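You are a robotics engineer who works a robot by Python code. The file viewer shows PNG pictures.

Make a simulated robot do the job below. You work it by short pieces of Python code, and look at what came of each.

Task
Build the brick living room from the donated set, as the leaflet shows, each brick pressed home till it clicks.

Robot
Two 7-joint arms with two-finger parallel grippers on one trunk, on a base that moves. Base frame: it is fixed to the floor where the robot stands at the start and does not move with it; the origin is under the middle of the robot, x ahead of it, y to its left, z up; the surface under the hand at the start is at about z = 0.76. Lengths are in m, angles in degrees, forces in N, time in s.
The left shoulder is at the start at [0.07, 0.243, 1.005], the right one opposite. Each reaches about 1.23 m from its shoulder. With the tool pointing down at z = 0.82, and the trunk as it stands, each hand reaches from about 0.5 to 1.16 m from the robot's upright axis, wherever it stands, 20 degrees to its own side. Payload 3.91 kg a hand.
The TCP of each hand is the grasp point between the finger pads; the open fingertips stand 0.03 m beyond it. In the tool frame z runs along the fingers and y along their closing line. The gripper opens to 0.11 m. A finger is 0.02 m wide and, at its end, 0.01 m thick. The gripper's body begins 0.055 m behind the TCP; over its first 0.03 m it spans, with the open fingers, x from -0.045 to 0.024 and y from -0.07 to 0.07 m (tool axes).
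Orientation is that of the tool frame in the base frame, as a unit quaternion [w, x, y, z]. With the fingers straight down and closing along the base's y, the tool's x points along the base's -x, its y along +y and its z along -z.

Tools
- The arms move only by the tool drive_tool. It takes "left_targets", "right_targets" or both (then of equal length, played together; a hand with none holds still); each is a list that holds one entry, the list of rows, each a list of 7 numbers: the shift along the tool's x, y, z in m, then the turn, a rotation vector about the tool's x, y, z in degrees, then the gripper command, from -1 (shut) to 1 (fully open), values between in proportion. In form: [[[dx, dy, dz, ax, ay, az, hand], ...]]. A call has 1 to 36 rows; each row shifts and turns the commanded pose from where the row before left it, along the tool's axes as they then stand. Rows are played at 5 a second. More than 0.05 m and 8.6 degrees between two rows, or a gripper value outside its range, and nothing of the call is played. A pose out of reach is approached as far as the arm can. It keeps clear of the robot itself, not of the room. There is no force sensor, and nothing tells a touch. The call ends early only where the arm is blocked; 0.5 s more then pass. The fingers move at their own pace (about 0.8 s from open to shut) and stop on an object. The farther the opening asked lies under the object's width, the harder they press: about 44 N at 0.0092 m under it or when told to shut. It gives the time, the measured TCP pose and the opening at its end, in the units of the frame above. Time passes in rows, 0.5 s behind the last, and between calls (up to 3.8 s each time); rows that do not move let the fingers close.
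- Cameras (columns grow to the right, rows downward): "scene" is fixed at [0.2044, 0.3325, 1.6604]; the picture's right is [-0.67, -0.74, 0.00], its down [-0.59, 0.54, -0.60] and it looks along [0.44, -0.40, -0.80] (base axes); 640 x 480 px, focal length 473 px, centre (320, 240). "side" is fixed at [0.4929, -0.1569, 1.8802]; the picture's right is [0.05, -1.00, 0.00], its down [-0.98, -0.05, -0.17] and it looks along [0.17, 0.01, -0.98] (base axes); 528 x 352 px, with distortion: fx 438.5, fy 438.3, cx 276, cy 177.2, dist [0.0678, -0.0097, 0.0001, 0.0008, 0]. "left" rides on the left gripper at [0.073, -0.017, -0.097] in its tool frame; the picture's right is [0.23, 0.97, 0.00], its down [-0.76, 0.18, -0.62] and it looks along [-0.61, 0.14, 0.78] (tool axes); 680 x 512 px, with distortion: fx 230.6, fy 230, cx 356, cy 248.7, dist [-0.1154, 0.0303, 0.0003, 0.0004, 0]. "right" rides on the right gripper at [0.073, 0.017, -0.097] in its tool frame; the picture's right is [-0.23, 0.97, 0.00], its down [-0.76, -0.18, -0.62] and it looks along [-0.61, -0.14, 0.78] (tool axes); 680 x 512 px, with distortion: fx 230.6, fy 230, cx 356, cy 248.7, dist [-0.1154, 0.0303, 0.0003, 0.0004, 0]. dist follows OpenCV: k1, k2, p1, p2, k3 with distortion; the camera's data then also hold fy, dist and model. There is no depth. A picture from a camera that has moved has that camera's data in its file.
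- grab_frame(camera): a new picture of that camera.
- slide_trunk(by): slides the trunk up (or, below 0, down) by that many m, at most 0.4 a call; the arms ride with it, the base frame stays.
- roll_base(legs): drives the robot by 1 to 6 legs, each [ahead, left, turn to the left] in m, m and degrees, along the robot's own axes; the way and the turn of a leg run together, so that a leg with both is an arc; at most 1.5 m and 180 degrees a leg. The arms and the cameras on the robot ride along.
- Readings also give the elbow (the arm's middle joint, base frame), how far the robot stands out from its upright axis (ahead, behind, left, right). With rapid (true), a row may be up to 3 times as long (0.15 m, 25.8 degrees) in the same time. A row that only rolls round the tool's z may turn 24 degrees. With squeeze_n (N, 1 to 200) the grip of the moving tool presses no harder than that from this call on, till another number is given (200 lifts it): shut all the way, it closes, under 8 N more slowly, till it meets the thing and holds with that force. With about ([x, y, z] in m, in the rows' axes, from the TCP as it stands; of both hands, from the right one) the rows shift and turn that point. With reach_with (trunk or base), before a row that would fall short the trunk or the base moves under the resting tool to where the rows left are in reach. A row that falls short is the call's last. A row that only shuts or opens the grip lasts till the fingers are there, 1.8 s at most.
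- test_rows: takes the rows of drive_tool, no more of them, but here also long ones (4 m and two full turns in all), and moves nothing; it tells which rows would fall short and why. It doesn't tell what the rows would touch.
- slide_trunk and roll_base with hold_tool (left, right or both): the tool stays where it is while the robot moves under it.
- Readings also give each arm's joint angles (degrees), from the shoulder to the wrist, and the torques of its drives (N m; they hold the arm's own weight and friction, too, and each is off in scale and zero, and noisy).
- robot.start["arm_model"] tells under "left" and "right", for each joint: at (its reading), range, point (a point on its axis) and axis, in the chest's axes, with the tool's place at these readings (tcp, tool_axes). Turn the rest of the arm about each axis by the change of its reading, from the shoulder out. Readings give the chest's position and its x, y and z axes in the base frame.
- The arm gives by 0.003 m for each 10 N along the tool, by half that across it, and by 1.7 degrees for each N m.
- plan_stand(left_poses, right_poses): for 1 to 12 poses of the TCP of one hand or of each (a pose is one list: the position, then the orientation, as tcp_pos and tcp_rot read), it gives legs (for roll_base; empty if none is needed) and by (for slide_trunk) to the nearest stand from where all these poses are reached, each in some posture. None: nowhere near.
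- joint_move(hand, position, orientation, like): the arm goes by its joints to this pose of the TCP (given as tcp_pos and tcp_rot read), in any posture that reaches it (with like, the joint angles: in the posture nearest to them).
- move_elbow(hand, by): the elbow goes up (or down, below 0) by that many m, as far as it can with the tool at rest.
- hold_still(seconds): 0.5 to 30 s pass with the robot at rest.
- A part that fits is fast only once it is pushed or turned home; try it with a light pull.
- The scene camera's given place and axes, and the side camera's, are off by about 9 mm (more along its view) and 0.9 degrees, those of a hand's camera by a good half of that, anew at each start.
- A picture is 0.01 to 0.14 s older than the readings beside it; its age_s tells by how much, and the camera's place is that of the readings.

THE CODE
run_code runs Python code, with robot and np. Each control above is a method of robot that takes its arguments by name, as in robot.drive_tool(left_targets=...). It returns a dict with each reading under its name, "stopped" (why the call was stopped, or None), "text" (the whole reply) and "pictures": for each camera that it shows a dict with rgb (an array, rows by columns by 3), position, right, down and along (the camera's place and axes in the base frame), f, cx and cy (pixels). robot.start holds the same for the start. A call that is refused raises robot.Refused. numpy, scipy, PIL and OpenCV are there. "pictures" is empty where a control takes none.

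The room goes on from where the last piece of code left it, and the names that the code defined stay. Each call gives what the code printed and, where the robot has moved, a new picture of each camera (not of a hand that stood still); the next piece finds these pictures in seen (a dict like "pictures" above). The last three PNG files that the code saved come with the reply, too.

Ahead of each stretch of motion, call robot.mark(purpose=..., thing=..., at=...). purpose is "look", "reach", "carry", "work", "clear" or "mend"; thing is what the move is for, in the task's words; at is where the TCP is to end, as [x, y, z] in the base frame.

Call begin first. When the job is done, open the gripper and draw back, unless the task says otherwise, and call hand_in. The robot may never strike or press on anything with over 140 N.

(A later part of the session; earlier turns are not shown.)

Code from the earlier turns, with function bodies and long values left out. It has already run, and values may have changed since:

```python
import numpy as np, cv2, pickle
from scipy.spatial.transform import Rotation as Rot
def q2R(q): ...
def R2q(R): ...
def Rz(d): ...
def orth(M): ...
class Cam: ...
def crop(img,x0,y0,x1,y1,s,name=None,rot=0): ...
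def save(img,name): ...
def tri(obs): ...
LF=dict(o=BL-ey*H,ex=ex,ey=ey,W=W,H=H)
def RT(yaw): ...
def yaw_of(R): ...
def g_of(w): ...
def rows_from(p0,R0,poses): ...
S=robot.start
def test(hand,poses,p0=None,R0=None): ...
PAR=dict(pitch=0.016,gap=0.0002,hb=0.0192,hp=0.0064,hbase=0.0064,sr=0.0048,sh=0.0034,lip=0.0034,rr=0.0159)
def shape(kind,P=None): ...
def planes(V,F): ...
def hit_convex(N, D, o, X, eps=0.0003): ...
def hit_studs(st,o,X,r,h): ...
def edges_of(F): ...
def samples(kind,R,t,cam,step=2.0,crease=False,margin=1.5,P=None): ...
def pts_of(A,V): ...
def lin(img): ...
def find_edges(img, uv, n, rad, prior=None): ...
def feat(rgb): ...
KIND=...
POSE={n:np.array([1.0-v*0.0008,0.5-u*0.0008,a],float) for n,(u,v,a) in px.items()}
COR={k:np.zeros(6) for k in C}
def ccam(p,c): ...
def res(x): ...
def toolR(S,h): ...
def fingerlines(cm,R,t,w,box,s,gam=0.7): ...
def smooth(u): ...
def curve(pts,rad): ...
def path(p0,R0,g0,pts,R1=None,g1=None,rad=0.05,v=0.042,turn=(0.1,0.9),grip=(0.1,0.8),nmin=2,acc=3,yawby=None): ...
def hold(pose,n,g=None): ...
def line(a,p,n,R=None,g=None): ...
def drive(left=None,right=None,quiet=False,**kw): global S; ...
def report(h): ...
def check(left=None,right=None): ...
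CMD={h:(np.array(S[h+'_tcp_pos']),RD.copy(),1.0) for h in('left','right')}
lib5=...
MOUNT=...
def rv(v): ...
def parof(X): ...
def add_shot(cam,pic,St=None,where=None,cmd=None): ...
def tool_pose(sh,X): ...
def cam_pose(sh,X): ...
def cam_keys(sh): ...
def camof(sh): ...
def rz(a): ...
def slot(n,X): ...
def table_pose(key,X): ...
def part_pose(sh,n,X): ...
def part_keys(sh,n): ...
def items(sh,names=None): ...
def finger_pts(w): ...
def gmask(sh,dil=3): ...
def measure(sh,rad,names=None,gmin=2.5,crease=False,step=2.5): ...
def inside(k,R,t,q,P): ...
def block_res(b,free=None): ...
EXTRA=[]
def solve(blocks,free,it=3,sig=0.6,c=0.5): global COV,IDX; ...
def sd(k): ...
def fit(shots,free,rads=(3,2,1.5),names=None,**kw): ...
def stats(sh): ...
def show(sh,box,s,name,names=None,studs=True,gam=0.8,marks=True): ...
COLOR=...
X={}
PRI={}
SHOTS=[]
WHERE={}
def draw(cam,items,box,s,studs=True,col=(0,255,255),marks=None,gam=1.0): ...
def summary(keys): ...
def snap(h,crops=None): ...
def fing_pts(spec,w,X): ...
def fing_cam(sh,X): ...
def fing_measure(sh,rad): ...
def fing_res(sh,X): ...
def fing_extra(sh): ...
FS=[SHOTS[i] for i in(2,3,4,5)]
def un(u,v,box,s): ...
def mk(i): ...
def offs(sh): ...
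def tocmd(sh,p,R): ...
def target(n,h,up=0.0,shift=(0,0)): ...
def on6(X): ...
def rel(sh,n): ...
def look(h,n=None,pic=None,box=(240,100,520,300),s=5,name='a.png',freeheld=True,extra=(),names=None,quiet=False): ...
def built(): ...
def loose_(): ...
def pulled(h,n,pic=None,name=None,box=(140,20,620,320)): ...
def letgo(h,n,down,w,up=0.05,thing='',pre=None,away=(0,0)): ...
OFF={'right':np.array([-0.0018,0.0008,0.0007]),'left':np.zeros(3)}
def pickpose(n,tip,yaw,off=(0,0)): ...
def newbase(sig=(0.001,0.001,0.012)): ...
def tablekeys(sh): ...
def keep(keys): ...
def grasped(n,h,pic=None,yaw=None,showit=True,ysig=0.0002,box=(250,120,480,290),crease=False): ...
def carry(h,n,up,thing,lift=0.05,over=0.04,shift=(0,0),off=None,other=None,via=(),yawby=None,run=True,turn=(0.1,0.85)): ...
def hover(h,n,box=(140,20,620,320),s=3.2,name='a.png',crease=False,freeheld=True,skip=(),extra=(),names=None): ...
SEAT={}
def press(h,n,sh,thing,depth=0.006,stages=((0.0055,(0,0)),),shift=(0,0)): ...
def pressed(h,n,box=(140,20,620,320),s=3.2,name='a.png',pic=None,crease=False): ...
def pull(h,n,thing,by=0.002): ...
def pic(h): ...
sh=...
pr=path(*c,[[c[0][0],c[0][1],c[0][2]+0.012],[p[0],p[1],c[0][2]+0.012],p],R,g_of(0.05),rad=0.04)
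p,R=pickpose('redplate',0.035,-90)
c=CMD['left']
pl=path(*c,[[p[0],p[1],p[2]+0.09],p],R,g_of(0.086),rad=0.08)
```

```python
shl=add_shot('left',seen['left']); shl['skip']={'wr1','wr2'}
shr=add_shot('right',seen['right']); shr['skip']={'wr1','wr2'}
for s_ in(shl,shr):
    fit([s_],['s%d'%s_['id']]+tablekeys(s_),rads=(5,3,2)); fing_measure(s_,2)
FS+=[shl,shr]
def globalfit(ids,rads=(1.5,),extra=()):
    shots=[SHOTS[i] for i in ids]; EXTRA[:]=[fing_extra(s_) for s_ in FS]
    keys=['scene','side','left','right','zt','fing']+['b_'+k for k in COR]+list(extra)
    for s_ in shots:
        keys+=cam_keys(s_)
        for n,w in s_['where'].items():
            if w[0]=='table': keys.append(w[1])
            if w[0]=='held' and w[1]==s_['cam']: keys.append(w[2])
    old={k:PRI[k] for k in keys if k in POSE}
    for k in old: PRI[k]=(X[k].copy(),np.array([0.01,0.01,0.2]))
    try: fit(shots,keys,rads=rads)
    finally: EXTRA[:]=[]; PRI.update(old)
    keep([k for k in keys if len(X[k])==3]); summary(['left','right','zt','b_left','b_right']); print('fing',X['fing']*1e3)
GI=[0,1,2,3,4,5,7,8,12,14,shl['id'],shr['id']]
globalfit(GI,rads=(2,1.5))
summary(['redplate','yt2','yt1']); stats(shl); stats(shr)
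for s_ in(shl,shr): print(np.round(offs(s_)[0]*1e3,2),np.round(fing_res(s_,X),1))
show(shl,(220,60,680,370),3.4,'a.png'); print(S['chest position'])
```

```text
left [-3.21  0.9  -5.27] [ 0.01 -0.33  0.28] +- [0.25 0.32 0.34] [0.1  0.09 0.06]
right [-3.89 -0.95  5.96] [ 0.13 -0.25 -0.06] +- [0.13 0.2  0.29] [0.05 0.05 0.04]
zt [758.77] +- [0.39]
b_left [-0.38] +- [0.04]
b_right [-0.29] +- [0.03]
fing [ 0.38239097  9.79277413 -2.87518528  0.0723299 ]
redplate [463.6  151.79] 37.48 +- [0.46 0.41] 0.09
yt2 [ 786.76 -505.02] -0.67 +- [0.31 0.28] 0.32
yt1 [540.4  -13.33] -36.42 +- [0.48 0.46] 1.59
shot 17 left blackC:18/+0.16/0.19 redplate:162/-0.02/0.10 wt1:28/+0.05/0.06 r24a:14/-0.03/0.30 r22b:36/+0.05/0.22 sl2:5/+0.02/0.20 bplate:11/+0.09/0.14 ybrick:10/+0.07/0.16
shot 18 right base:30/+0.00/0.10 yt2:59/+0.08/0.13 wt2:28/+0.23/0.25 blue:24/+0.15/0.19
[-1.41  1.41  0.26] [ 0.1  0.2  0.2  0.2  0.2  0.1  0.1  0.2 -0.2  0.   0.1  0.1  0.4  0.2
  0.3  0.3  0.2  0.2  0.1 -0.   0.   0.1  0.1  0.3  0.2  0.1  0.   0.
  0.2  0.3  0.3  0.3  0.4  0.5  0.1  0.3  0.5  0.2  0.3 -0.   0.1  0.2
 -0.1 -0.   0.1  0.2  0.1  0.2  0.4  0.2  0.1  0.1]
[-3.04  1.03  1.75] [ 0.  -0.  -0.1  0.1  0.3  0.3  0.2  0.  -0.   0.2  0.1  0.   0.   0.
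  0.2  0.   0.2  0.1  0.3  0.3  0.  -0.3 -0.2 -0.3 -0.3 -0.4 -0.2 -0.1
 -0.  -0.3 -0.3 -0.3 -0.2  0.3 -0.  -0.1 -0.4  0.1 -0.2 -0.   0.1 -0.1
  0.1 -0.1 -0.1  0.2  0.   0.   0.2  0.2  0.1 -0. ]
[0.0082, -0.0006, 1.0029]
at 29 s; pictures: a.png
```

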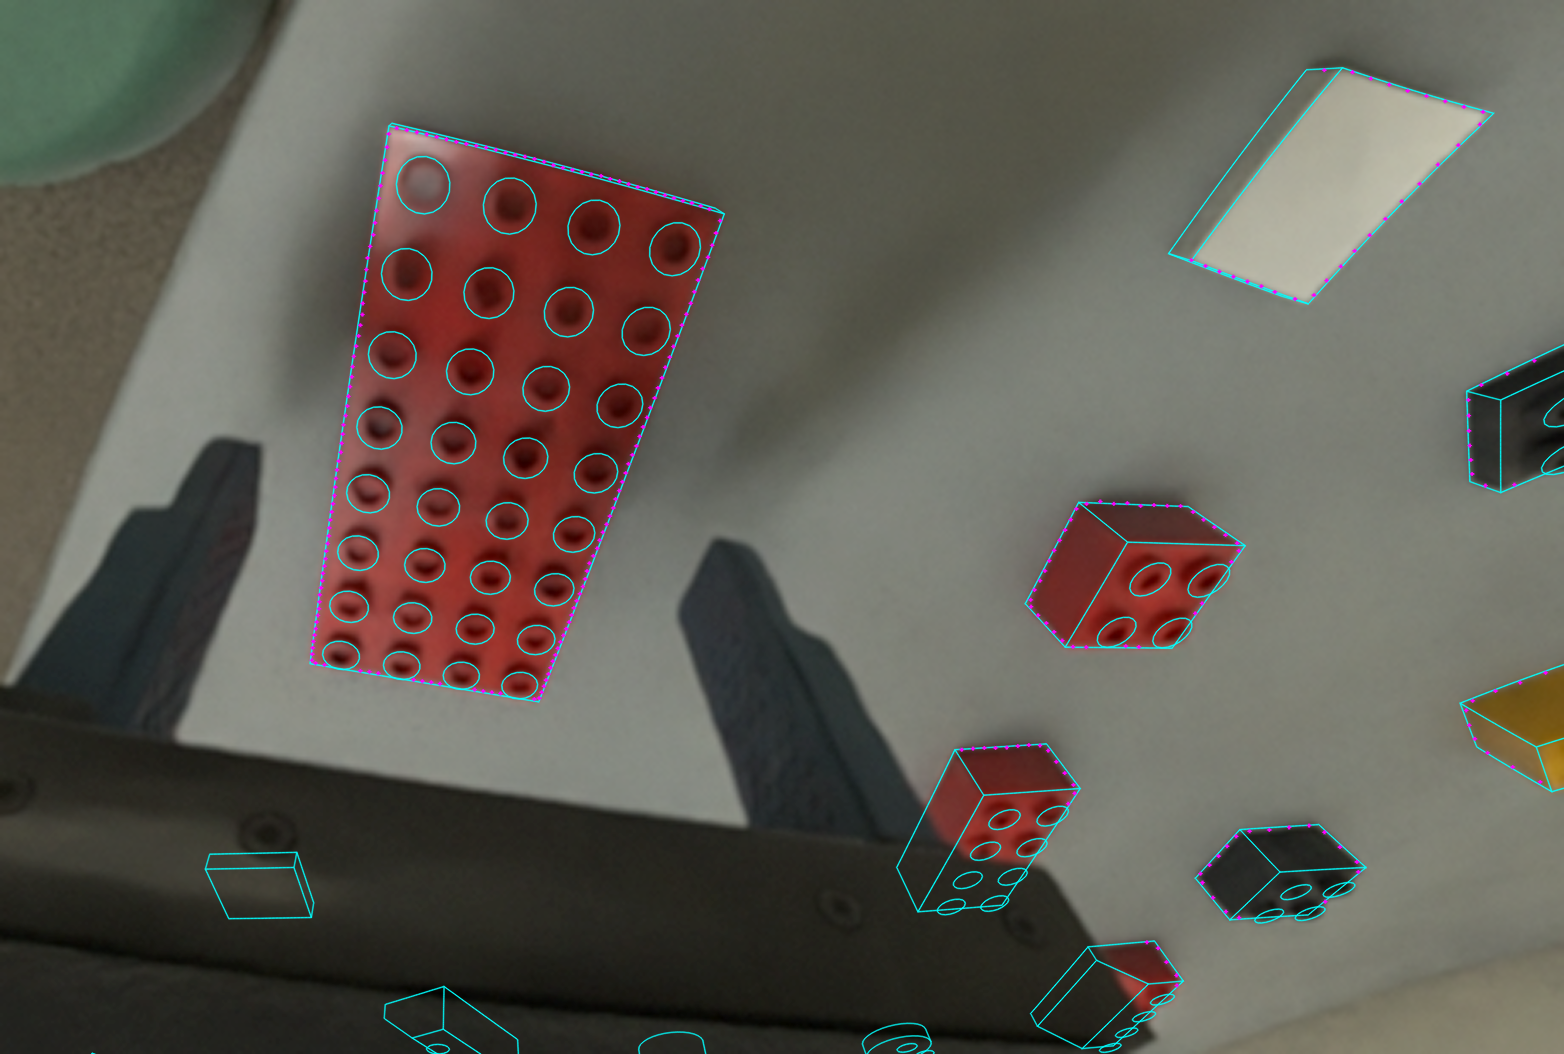

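```python
def grip(h,n,sh,tip,yaw,w,off=(0,0),run=True):
    p,R=tocmd(sh,*pickpose(n,tip,yaw,off)); c=CMD[h]
    ps=path(*c,[[p[0],p[1],(p[2]+c[0][2])/2],p+[0,0,0.002]],R,rad=0.01,v=0.014,acc=1.5,turn=(0,0.7))
    ps+=line(ps[-1],p,1); ps+=hold(ps[-1],1)+hold(ps[-1],1,g_of(w-0.011))
    if check(**{h:ps}) and run: drive(**{h:ps})
grip('left','redplate',shl,0.001,-90,0.064)
sh=grasped('redplate','left',pic=pic('left'),box=(220,40,520,310))
```

```text
17 left t=30.6 cmd [0.465  0.1504 0.7895] yaw -52.47 | read-cmd mm [-0.1  2.4  1.3] rot [0.16 0.1  0.  ] w 0.0626 q [85.4, 53.2, -88.1, 143.6, 86.7, -91.1, 37.8]
before closing: part in hand [  0.26  -1.2  -31.68] rel yaw -0.08
s19 [-0.66  0.18 -0.46] [-0.01  0.01  0.03] +- [0.45 0.36 0.24] [0.09 0.06 0.08]
h_redplate_19 [  1.07   0.07 -31.57] [ 0.11 -0.16  0.03] +- [0.05 0.06 0.19] [0.22 0.18 0.07]
shot 19 left blackC:18/+0.16/0.20 redplate:125/-0.02/0.13 wt1:12/+0.07/0.10 r24a:11/-0.06/0.20 r22b:40/+0.08/0.16 sl2:6/-0.08/0.13
est-cmd [-0.42  2.34  0.84] tips over table 1.58
at 31 s; pictures: scene, left, side, g.png
```

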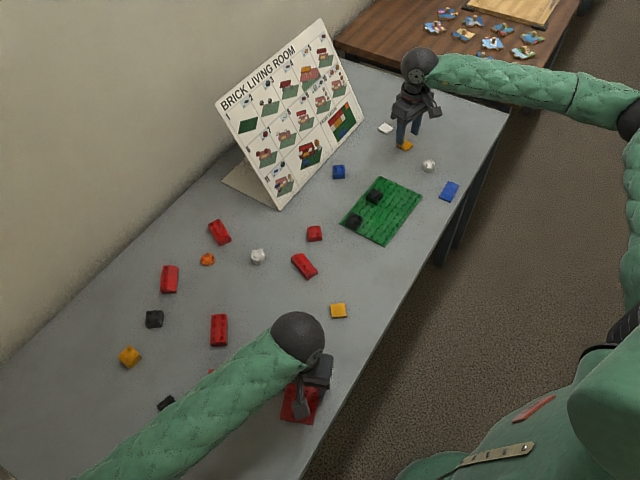

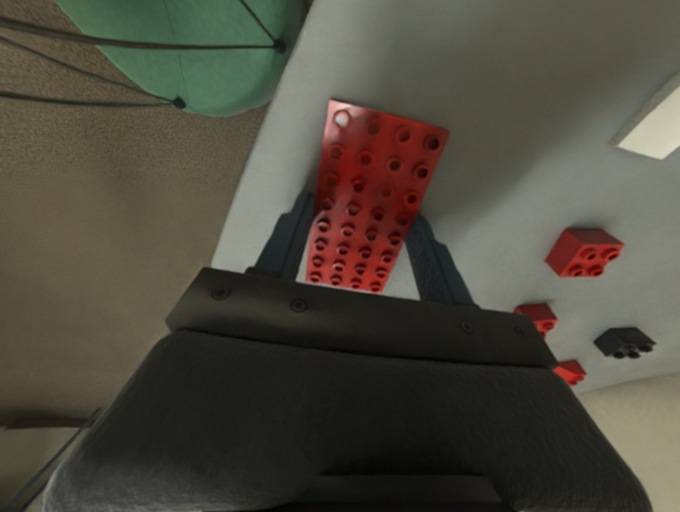

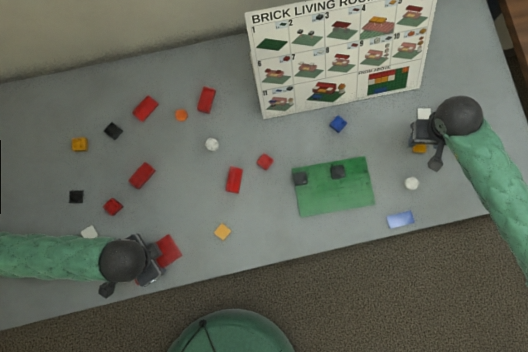

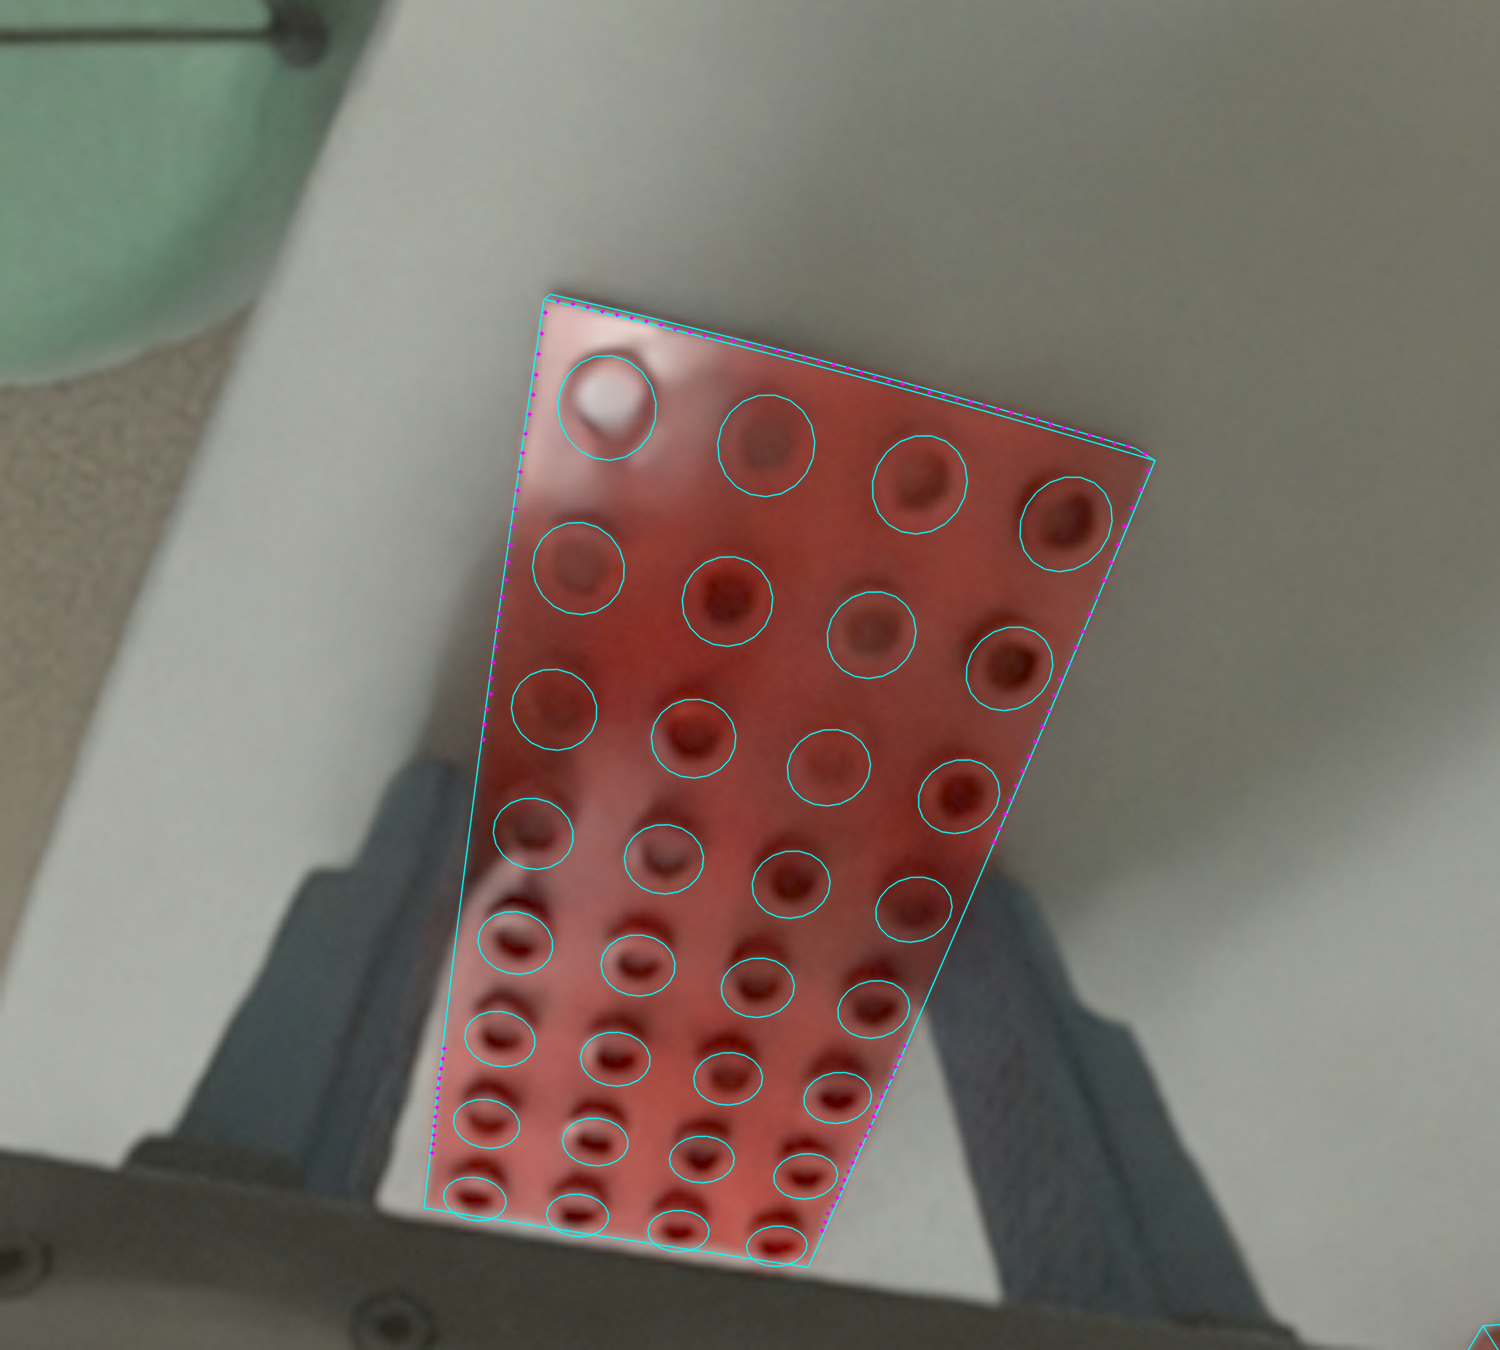

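```python
lib7=r'''
RIN=0.0030
def stud_blocks(sh,rad,names=None,gmin=2.0,minpx=4.5,wt=0.35):
    cm=camof(sh); its=items(sh); m=gmask(sh,sh.get('dil',3)); H,W=m.shape; out=[]
    geo={n:(planes(*shape(k)[:2])) for n,(k,R,t) in its.items()}
    th=np.arange(12)*np.pi/6; e=np.c_[np.cos(th),np.sin(th),0*th]
    for n,(k,R,t) in its.items():
        if (names is not None and n not in names) or n in sh['skip']: continue
        st=shape(k)[2]
        if not len(st): continue
        top=st+[0,0,PAR['sh']]; o=R.T@(cm.t-t)
        L=[];D=[];T=[]
        for q in top:
            d=np.linalg.norm(o-q)
            if cm.fx*PAR['sr']/d*abs((o-q)[2])/d<minpx: continue
            v=(o-q)[:2]; lean=np.linalg.norm(v)/abs((o-q)[2]); v=v/(np.linalg.norm(v)+1e-9)
            for a in e:
                L.append(q+RIN*a); D.append(a); T.append(0)
                if a[:2]@v*lean>0.35: L.append(q+PAR['sr']*a); D.append(a); T.append(1)
        if not L: continue
        L=np.array(L);D=np.array(D);T=np.array(T); Wp=L@R.T+t; uv=cm.proj(Wp); cc=(Wp-cm.t)@cm.R
        ok=(cc[:,2]>0.03)&(uv[:,0]>0)&(uv[:,0]<W-1)&(uv[:,1]>0)&(uv[:,1]<H-1)&(np.hypot(cc[:,0],cc[:,1])<1.9*cc[:,2])
        ok[ok]=m[uv[ok,1].round().astype(int),uv[ok,0].round().astype(int)]==0
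        for n2,(k2,R2,t2) in its.items():
            if n2==n or np.linalg.norm(t2-t)>0.25: continue
            ok&=~hit_convex(geo[n2][0],geo[n2][1]+0.0015,R2.T@(cm.t-t2),(Wp-t2)@R2,eps=0.0)
        if ok.sum()<6: continue
        L,D,T,Wp,uv=L[ok],D[ok],T[ok],Wp[ok],uv[ok]
        tg=cm.proj(Wp+1e-4*np.cross([0,0,1.],D)@R.T)-uv; tg/=np.linalg.norm(tg,axis=1,keepdims=True); nr=np.c_[tg[:,1],-tg[:,0]]
        nr*=np.sign(((cm.proj(Wp+1e-4*D@R.T)-uv)*nr).sum(1))[:,None]
        off,g=find_edges(sh['F'],uv,nr,min(rad,1.5)); ok=g>gmin
        if ok.sum()<6: continue
        A=np.zeros((ok.sum(),4))
        out.append(dict(sh=sh,n=n,A=A,L=L[ok],D=D[ok],T=T[ok],q=(uv+off[:,None]*nr)[ok],nr=nr[ok],w=wt*np.clip(g[ok]/8,0.3,1),stud=True))
    return out
'''
open('lib7.py','w').write(lib7); exec(lib7)
src=lib5[lib5.index('def block_res'):lib5.index('EXTRA=[]')].replace("L=pts_of(b['A'],shape(KIND[n],P)[0])","L=b['L'] if 'L' in b else pts_of(b['A'],shape(KIND[n],P)[0])").replace("if k=='shape' else L","if k=='shape' and 'L' not in b else L")
exec(src)
for i in(7,8,12,15,17,19):
    s_=SHOTS[i]; cm=camof(s_)
    for b in stud_blocks(s_,1.5):
        r=block_res(b); R,t=part_pose(s_,b['n'],X); Wp=b['L']@R.T+t; uv=cm.proj(Wp)
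        G=np.stack([((cm.proj(Wp+1e-3*R[:,k])-uv)*b['nr']).sum(1) for k in range(2)],1); gr=(G*b['D'][:,:2]).sum(1)
        M=np.c_[G,gr*(b['T']==0),gr*(b['T']==1)]
        w=np.sqrt(b['w']/(1+(r/0.7)**2)); sol=np.linalg.lstsq(M*w[:,None],-r*w,rcond=None)[0]
        print(i,b['n'],len(r),'dx,dy,drin,drout mm',np.round(sol,2),'rms',np.round(np.std(r+M@sol),2))
```

```text
7 base 1039 dx,dy,drin,drout mm [-0.05  0.   -0.01 -0.33] rms 0.44
7 blackB 38 dx,dy,drin,drout mm [ 0.38 -0.08 -0.02 -0.37] rms 0.61
8 base 1038 dx,dy,drin,drout mm [-0.06 -0.01  0.   -0.34] rms 0.44
8 blackB 34 dx,dy,drin,drout mm [ 0.44 -0.1  -0.01 -0.32] rms 0.53
12 base 609 dx,dy,drin,drout mm [-0.05 -0.11 -0.06 -0.19] rms 0.45
12 blackA 35 dx,dy,drin,drout mm [ 0.1  -0.05  0.16 -0.41] rms 0.66
12 blackB 15 dx,dy,drin,drout mm [ 0.15 -0.4   0.06  0.19] rms 0.24
15 base 622 dx,dy,drin,drout mm [-0.27  0.01 -0.09 -0.17] rms 0.43
15 blackA 39 dx,dy,drin,drout mm [ 0.23 -0.09  0.09 -0.31] rms 0.69
15 blackB 16 dx,dy,drin,drout mm [-0.11 -0.14 -0.07  0.1 ] rms 0.44
17 redplate 322 dx,dy,drin,drout mm [ 0.07  0.08 -0.28 -0.19] rms 0.51
19 redplate 357 dx,dy,drin,drout mm [ 0.03  0.29 -0.31 -0.05] rms 0.44
at 31 s; pictures: none, as the robot has not moved
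```

```python
lib7=lib7.replace("L.append(q+PAR['sr']*a)","L.append(q+0.00455*a)").replace("RIN=0.0030","RIN=0.0029").replace("or n in sh['skip']: continue","or n in sh['skip'] or COLOR[n]=='k': continue"); exec(lib7)
def fit(shots,free,rads=(3,2,1.5),names=None,studs=True,**kw):
    for rad in rads:
        bl=sum([measure(sh,rad,names,**kw)+(stud_blocks(sh,rad,names) if studs and rad<=2 and sh['cam'] in MOUNT else []) for sh in shots],[]); solve(bl,free,it=3,c=max(0.4,rad/3))
    for sh in shots: sh['bl']=[b for b in bl if b['sh'] is sh]
    return bl
def carry(h,n,up,thing,lift=0.06,over=0.055,shift=(0,0),off=None,other=None,via=(),yawby=None,run=True,turn=(0.12,0.85),slow=0.014):
    p,R=target(n,h,up,shift); p=p-(OFF[h] if off is None else off); c=CMD[h]
    top=max(c[0][2]+lift,p[2]+over)
    ps=path(*c,[[c[0][0],c[0][1],top]]+list(via)+[[p[0],p[1],top],p+[0,0,slow]],R,rad=0.04,yawby=yawby,turn=turn)
    ps+=[(p+[0,0,slow*f],R,c[2]) for f in(0.55,0.2,0)]
    a={h:ps}; a.update(other or {})
    ok=check(**a); print('rows',len(ps),'to',np.round(p,4),'yaw %.1f'%yaw_of(R))
    if ok and run:
        robot.mark(purpose='carry',thing=thing,at=[float(v) for v in target(n,h)[0]]); drive(**a)
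    return ps
OFF['left']=np.array([-0.0008,0.0018,0.0008])
k=WHERE['redplate'][2]; X[k][0]-=0.0004; PRI[k]=(X[k].copy(),np.array([0.0008,0.0002,0.0005,0.008,0.02,0.004]))
print(WHERE['redplate'],target('redplate','left')[0],yaw_of(target('redplate','left')[1]))
carry('left','redplate',0.008,'red plate (sofa seat)');
```

```text
('held', 'left', 'h_redplate_19', np.float64(90.0)) [ 0.695379   -0.24826079  0.8159369 ] -77.34013054986195
rows 20 to [ 0.6962 -0.2501  0.8231] yaw -77.3
18 left t=35.2 cmd [ 0.6962 -0.2501  0.8231] yaw -77.34 | read-cmd mm [-0.8  1.7 -0.4] rot [-0.15  0.02 -0.07] w 0.0626 q [90.0, 4.9, -88.2, 90.7, 89.7, -91.5, 8.4]
at 35 s; pictures: scene, left, side
```

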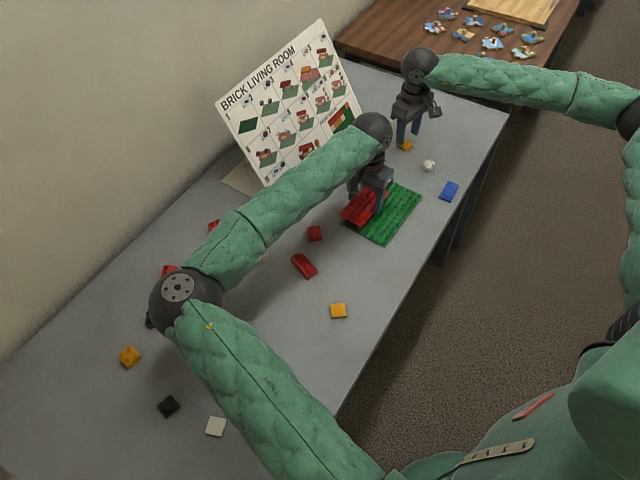

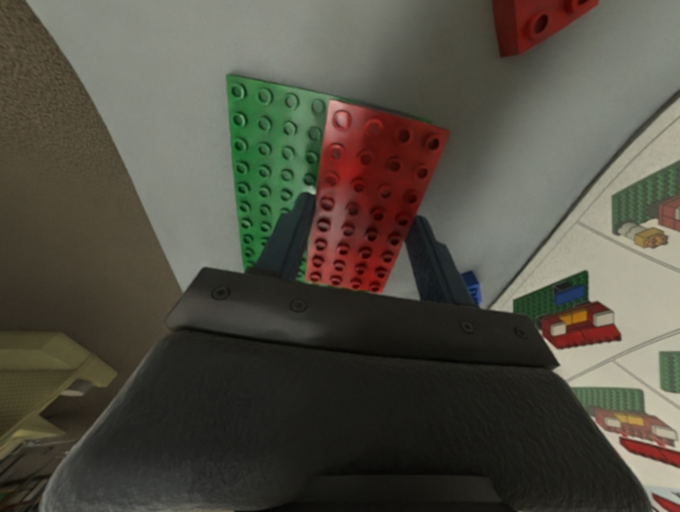

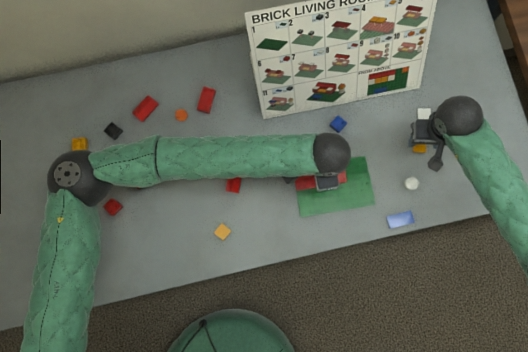

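```python
sh=hover('left','redplate',box=(200,0,620,320),s=3.6)
cm=camof(sh)
save(cm.plane(LF['o']+LF['ex']*0.07+LF['ey']*0.10,LF['ex'],LF['ey'],0.22,0.2,0.0002),'b.png')
```

```text
s20 [-0.37  0.87  1.02] [ 0.03  0.1  -0.01] +- [0.31 0.31 0.27] [0.1  0.1  0.09]
base3 [ 671.09 -287.73] 13.0 +- [0.31 0.3 ] 0.11
h_redplate_19 [  0.96   0.08 -31.89] [ 0.17 -0.    0.06] +- [0.06 0.05 0.13] [0.24 0.18 0.06]
shot 20 left base:97/+0.08/0.20 blackA:16/-1.91/1.91 redplate:126/-0.04/0.18 r22a:29/+0.05/0.15 base:246/+0.08/0.26 redplate:346/+0.22/0.32 r22a:17/+0.14/0.25
est-cmd [-0.62  2.37 -0.11] [-0.12  0.13 -0.05]
redplate from its seat (back,left,up) mm [0.78 0.6  6.76] turn [ 0.07  0.09 -0.33]
at 35 s; pictures: a.png, b.png
```

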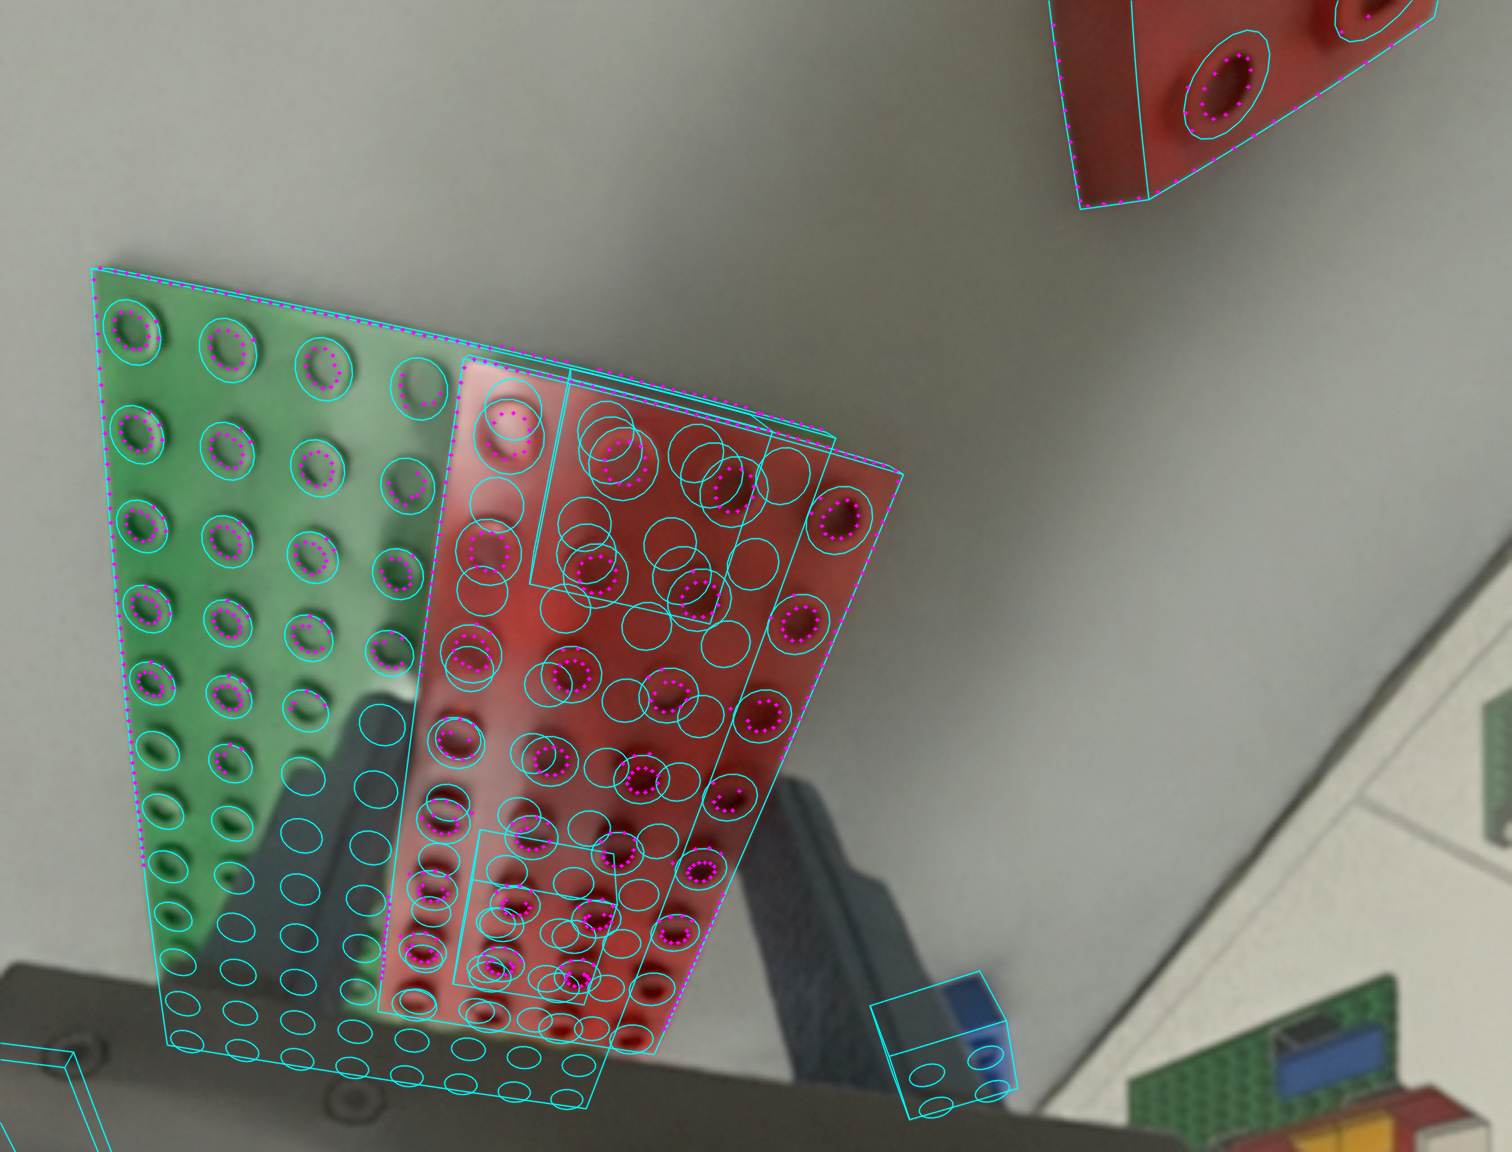

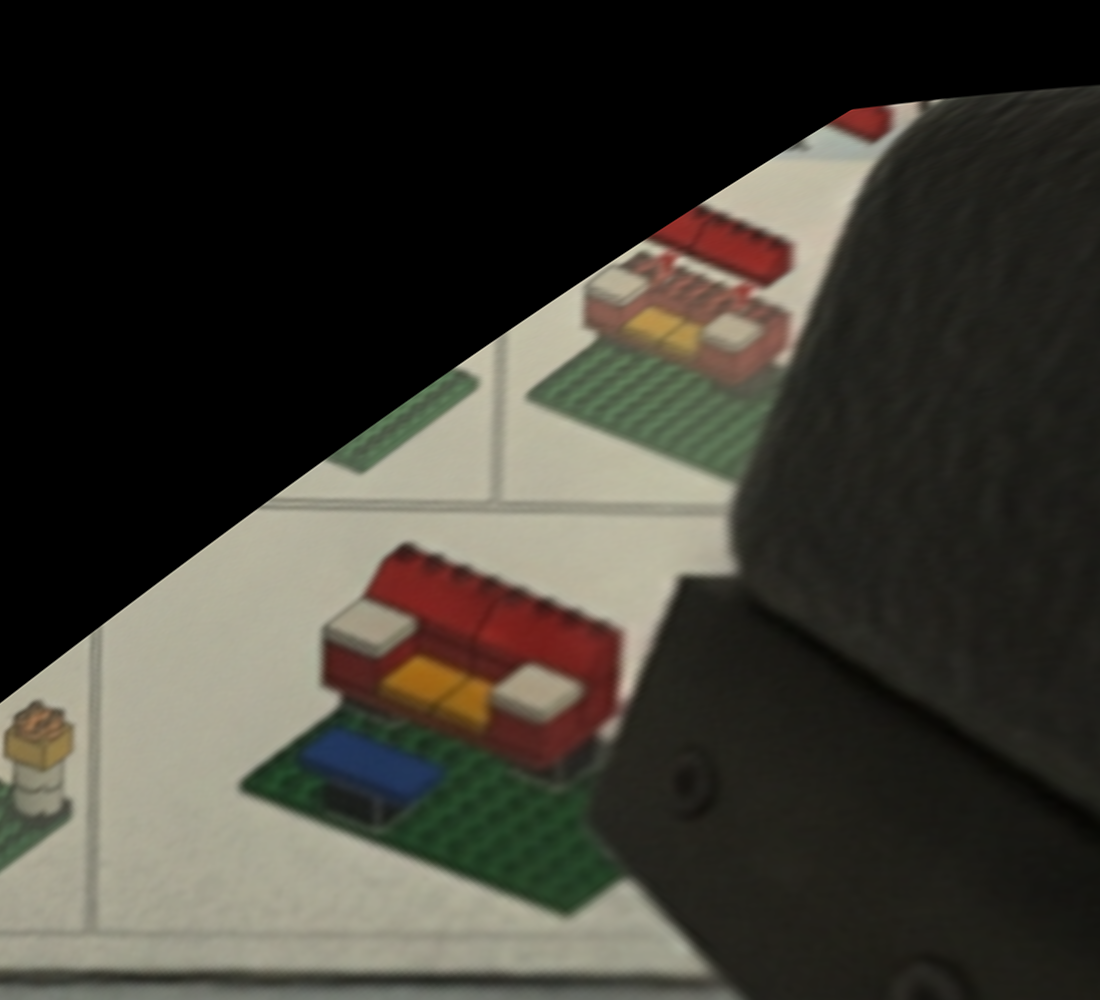

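```python
measure0=measure if 'measure0' not in globals() else measure0
def measure(sh,rad,names=None,**kw):
    bl=measure0(sh,rad,names,**kw)
    if sh['cam'] not in MOUNT: return bl
    cm=camof(sh)
    for b in bl:
        k=KIND[b['n']]; V,F,st,h=shape(k); R,t=part_pose(sh,b['n'],X); L=pts_of(b['A'],V)
        bot=L[:,2]<1e-5; hh=PAR['lip'] if k[0]=='slope' else h
        d=-((cm.proj((L+[0,0,hh])@R.T+t)-cm.proj(L@R.T+t))*b['nr']).sum(1)
        b['w']=b['w']*np.where(bot&(d>0.4)&(d<2.8)&(COLOR[b['n']]!='k'),0.05,1)
        # edges lying close to another part's edge of like position are ambiguous too
    return bl
sh['skip']|={'blackA'}
sk='s%d'%sh['id']; hk=WHERE['redplate'][2]
fit([sh],[sk,hk]+tablekeys(sh),rads=(2,1.5)); summary([sk,hk,WHERE['base'][1]]); stats(sh); rel(sh,'redplate')
```

```text
s20 [-0.3   0.74  1.06] [0.01 0.08 0.03] +- [0.31 0.3  0.3 ] [0.1  0.1  0.09]
h_redplate_19 [ 7.000e-01  2.000e-02 -3.165e+01] [ 0.05 -0.02 -0.01] +- [0.1  0.05 0.14] [0.25 0.18 0.06]
base3 [ 671.13 -287.82] 12.96 +- [0.31 0.3 ] 0.11
shot 20 left base:97/+0.15/0.23 redplate:128/+0.01/0.20 r22a:29/+0.00/0.13 base:245/+0.06/0.23 redplate:345/+0.22/0.28 r22a:17/+0.14/0.33
redplate from its seat (back,left,up) mm [0.74 0.82 7.04] turn [ 0.03  0.19 -0.33]
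at 35 s; pictures: none, as the robot has not moved
```

```python
def align(h,n,sh,up=0.005,shift=(0,0),**kw):
    p,R=tocmd(sh,*target(n,h,up,shift)); c=CMD[h]; k=max(2,int(np.ceil(np.linalg.norm(p-c[0])/0.005)))
    drive(**{h:line(c,p,k,R)}); seen[h]=pic(h)
    return hover(h,n,**kw)
sh=align('left','redplate',sh,skip=('blackA',),name=None)
```

```text
19 left t=36.1 cmd [ 0.6955 -0.251   0.8211] yaw -77.01 | read-cmd mm [-0.8  1.3  0.6] rot [0.27 0.02 0.18] w 0.0626 q [90.0, 4.7, -88.4, 90.7, 89.4, -91.7, 9.1]
s21 [-0.39  1.11  1.27] [0.03 0.07 0.01] +- [0.31 0.3  0.3 ] [0.1  0.1  0.09]
base3 [ 671.2  -287.86] 12.97 +- [0.31 0.3 ] 0.11
h_redplate_19 [ 6.900e-01 -3.000e-02 -3.159e+01] [ 0.08 -0.01 -0.02] +- [0.1  0.05 0.14] [0.25 0.18 0.06]
shot 21 left base:97/+0.11/0.22 redplate:128/+0.02/0.22 r22a:29/+0.02/0.08 base:247/+0.05/0.24 redplate:349/+0.21/0.30 r22a:21/+0.12/0.29
est-cmd [-0.67  2.47  0.38] [0.24 0.05 0.17]
redplate from its seat (back,left,up) mm [-0.09  0.51  5.51] turn [ 0.36 -0.16  0.16]
at 36 s; pictures: scene, side
```

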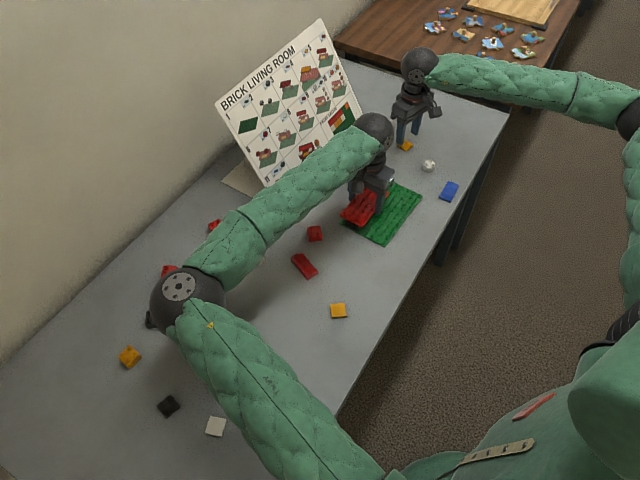

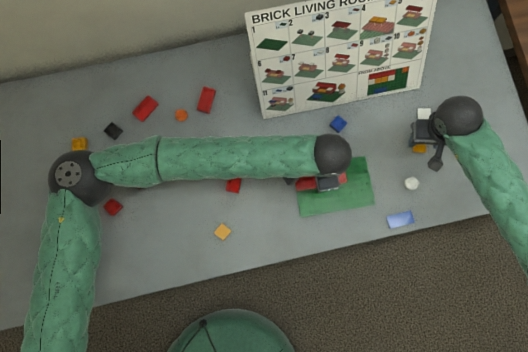

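```python
def aim(h,n,sh,up,shift=(0,0),dead=0.45):
    e,r=sh['rel']; Rb,tb=table_pose(sh['where']['base'][1],X); c=sh['cmd'][h]
    r=np.where(abs(r)>dead,r,0); dR=Rb@rv(-np.radians(r))@Rb.T
    arm=tool_pose(sh,X)[1]-part_pose(sh,n,X)[1]
    return c[0]+Rb@(np.array([shift[0],shift[1],up])-e)+(dR@arm-arm),dR@c[1]
def align(h,n,sh,up=0.005,shift=(0,0),**kw):
    p,R=aim(h,n,sh,up,shift); c=CMD[h]; k=max(2,int(np.ceil(np.linalg.norm(p-c[0])/0.005)))
    drive(**{h:line(c,p,k,R)}); seen[h]=pic(h)
    return hover(h,n,**kw)
def press(h,n,sh,thing,depth=0.006,stages=((0.005,(0,0)),),shift=(0,0)):
    robot.mark(purpose='work',thing=thing+': press home',at=[float(v) for v in target(n,h)[0]])
    a=CMD[h]; ps=[]
    for up,sf in stages:
        p,R=aim(h,n,sh,min(up,sh['rel'][0][2]),sf); k=max(1,int(np.ceil(np.linalg.norm(p-a[0])/0.005))); ps+=line(a,p,k,R); a=ps[-1]
    p,R=aim(h,n,sh,0,shift); SEAT[n]=p
    ps+=line(a,p-[0,0,depth],int(np.ceil((a[0][2]-p[2]+depth)/0.0028)),R)
    drive(**{h:ps}); print(S[h+'_joint torques'])
def pressed(h,n,box=(140,20,620,320),s=3.2,name='a.png',pic=None,crease=False,skip=()):
    sh=add_shot(h,pic or seen[h]); sh['dil']=2; sk='s%d'%sh['id']; sh['skip']=set(skip)
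    PRI[sk]=(np.zeros(6),np.r_[[0.002]*3,[0.003]*3])
    fit([sh],[sk],rads=(5,3),names=built()); fit([sh],[sk,WHERE[n][2]],rads=(2,1.5),names=built()+[n],crease=crease)
    summary([WHERE[n][2]]); stats(sh); dt,dR=offs(sh); print('est-cmd',np.round(dt*1e3,2),np.round(np.degrees(Rot.from_matrix(dR).as_rotvec()),2))
    sh['rel']=rel(sh,n)
    if name: show(sh,box,s,name,gam=0.7,names=built()+[n])
    return sh
def pulled(h,n,pic=None,name=None,box=(140,20,620,320),skip=()):
    prev=[s for s in SHOTS if s['cam']==h][-1]; Rp,tp=tool_pose(prev,X)
    sh=add_shot(h,pic or seen[h]); sh['dil']=2; sk='s%d'%sh['id']; sh['skip']=set(skip)
    fit([sh],[sk],rads=(4,2,1.5),names=loose_()); t1=tool_pose(sh,X)[1]; s1=sd(sk)[2]; sh['off']=offs(sh)
    X[sk]=np.r_[tp-sh['t0'],Rot.from_matrix(Rp@sh['R0'].T).as_rotvec()]; PRI[sk]=(X[sk].copy(),np.r_[[0.004]*3,[0.015]*3])
    fit([sh],[sk],rads=(5,3),names=built()); fit([sh],[sk,WHERE[n][2]],rads=(2,1.5),names=built()+[n]); t2=tool_pose(sh,X)[1]
    stats(sh); sh['rel']=rel(sh,n); sh['lift']=t1[2]-tp[2]
    print('hand rose over the table by %.2f +- %.2f mm, over the model by %.2f mm'%((t1[2]-tp[2])*1e3,s1*1e3,(t2[2]-tp[2])*1e3))
    if name: show(sh,box,3,name,gam=0.7,names=built()+[n])
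    return sh
T='red plate (sofa seat)'
press('left','redplate',sh,T,depth=0.008)
sh=pressed('left','redplate',box=(200,0,620,320),pic=pic('left'),skip=('blackA',))
if abs(sh['rel'][0][2])<0.0007:
    pull('left','redplate',T,0.002)
    sh=pulled('left','redplate',pic=pic('left'),skip=('blackA',))
```

```text
20 left t=37.4 cmd [ 0.6957 -0.2515  0.8076] yaw -77.01 | read-cmd mm [-0.6  2.5  9.7] rot [0.27 0.02 0.09] w 0.0626 q [89.6, 4.6, -88.5, 90.3, 89.1, -91.5, 8.9]
[43.67, 1.78, 6.61, -5.73, -0.46, 0.57, 0.08]
h_redplate_19 [ 6.800e-01 -2.000e-02 -3.156e+01] [ 0.09 -0.07 -0.02] +- [0.1  0.05 0.14] [0.25 0.17 0.06]
shot 22 left base:98/+0.08/0.16 redplate:128/+0.01/0.18 base:254/+0.02/0.23 redplate:349/+0.18/0.27
est-cmd [-0.48  3.08  9.32] [0.2  0.11 0.07]
redplate from its seat (back,left,up) mm [0.3  0.55 0.97] turn [ 0.28 -0.12  0.07]
at 37 s; pictures: scene, left, side, a.png
```

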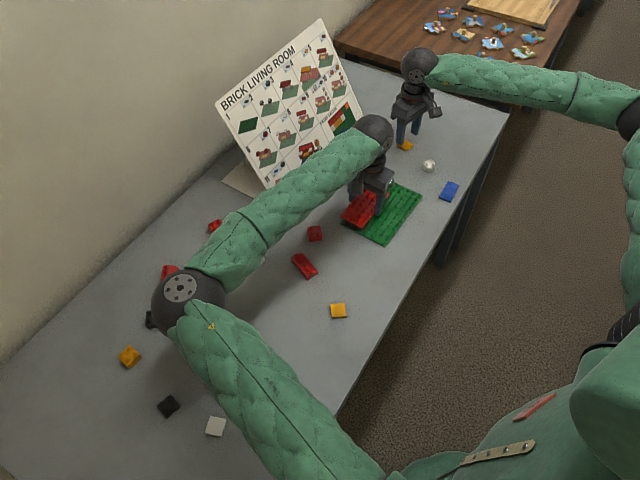

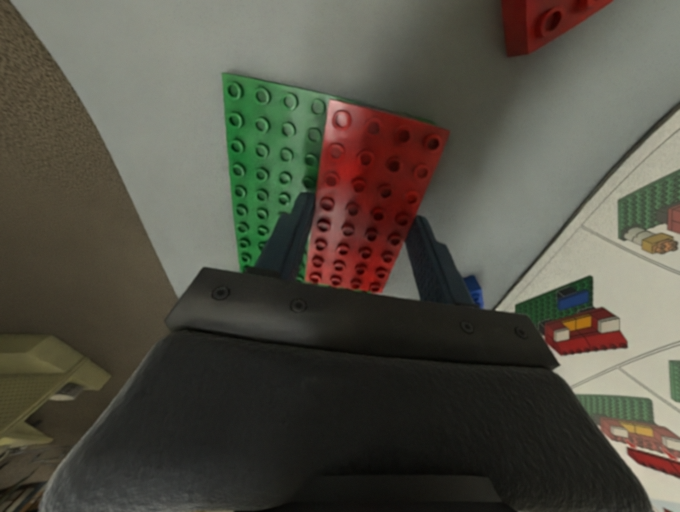

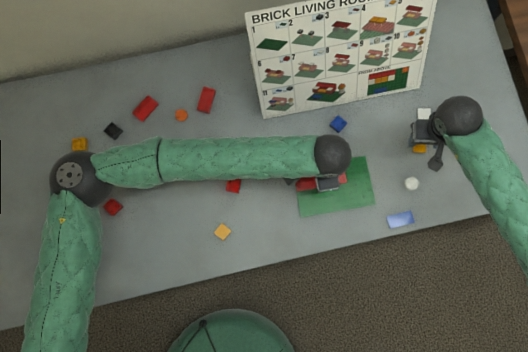

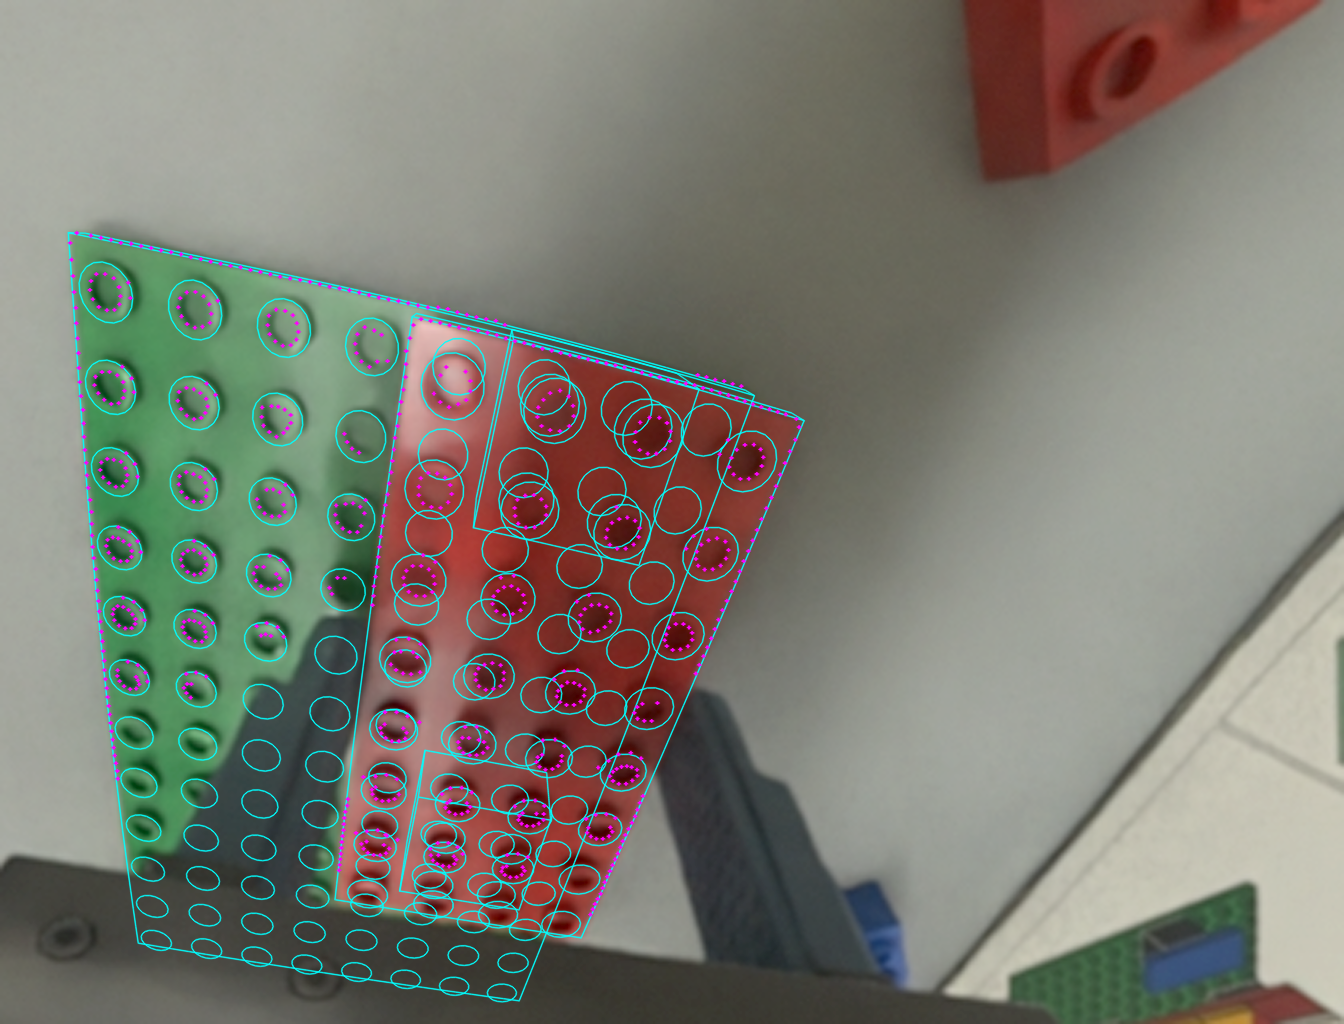

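```python
c=CMD['left']; drive(left=line(c,c[0]-[0,0,0.005],2)); print(S['left_joint torques'])
sh=pressed('left','redplate',box=(200,0,620,320),pic=pic('left'),skip=('blackA',),name=None)
```

```text
21 left t=38.1 cmd [ 0.6957 -0.2515  0.8026] yaw -77.01 | read-cmd mm [-0.4  2.3 14.7] rot [0.16 0.25 0.25] w 0.0626 q [89.4, 4.5, -88.5, 90.0, 89.1, -91.6, 8.7]
[36.06, 0.64, 1.22, -4.61, -0.52, 1.43, 0.06]
h_redplate_19 [ 6.900e-01 -2.000e-02 -3.153e+01] [ 0.07 -0.18 -0.04] +- [0.09 0.05 0.14] [0.25 0.18 0.06]
shot 23 left base:98/+0.11/0.21 redplate:127/+0.01/0.18 base:246/+0.02/0.25 redplate:351/+0.17/0.25
est-cmd [-0.37  3.1  14.17] [0.13 0.3  0.08]
redplate from its seat (back,left,up) mm [0.3  0.52 0.86] turn [0.14 0.11 0.06]
at 38 s; pictures: scene, side
```

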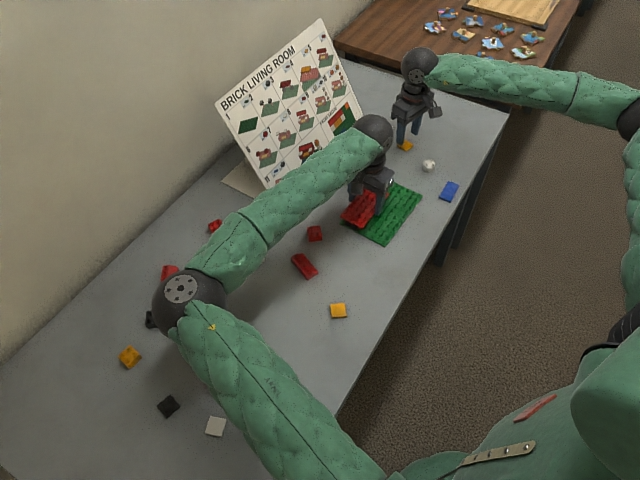

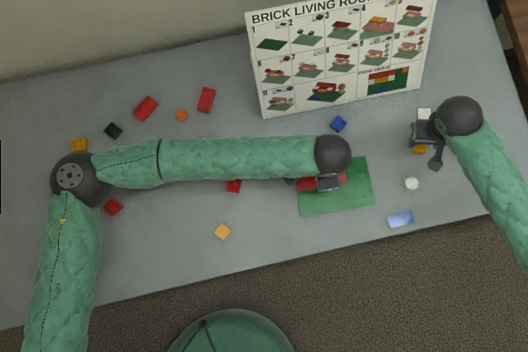

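```python
SEAT['redplate'][2]+=0.0008
pull('left','redplate',T,0.0022)
sh=pulled('left','redplate',pic=pic('left'),skip=('blackA',),name='a.png',box=(200,0,620,320))
```

```text
22 left t=38.7 cmd [ 0.6957 -0.2515  0.8186] yaw -77.01 | read-cmd mm [ 0.6 -0.1 -2.5] rot [ 0.25  0.18 -0.07] w 0.0626 q [89.5, 4.5, -88.2, 90.2, 89.2, -91.8, 8.7]
shot 24 left base:98/+0.07/0.15 redplate:127/+0.01/0.16 base:247/+0.02/0.19 redplate:354/+0.21/0.29
redplate from its seat (back,left,up) mm [0.34 0.24 0.2 ] turn [ 0.41  0.55 -0.05]
hand rose over the table by -0.67 +- 0.63 mm, over the model by -0.61 mm
at 39 s; pictures: scene, side, a.png
```

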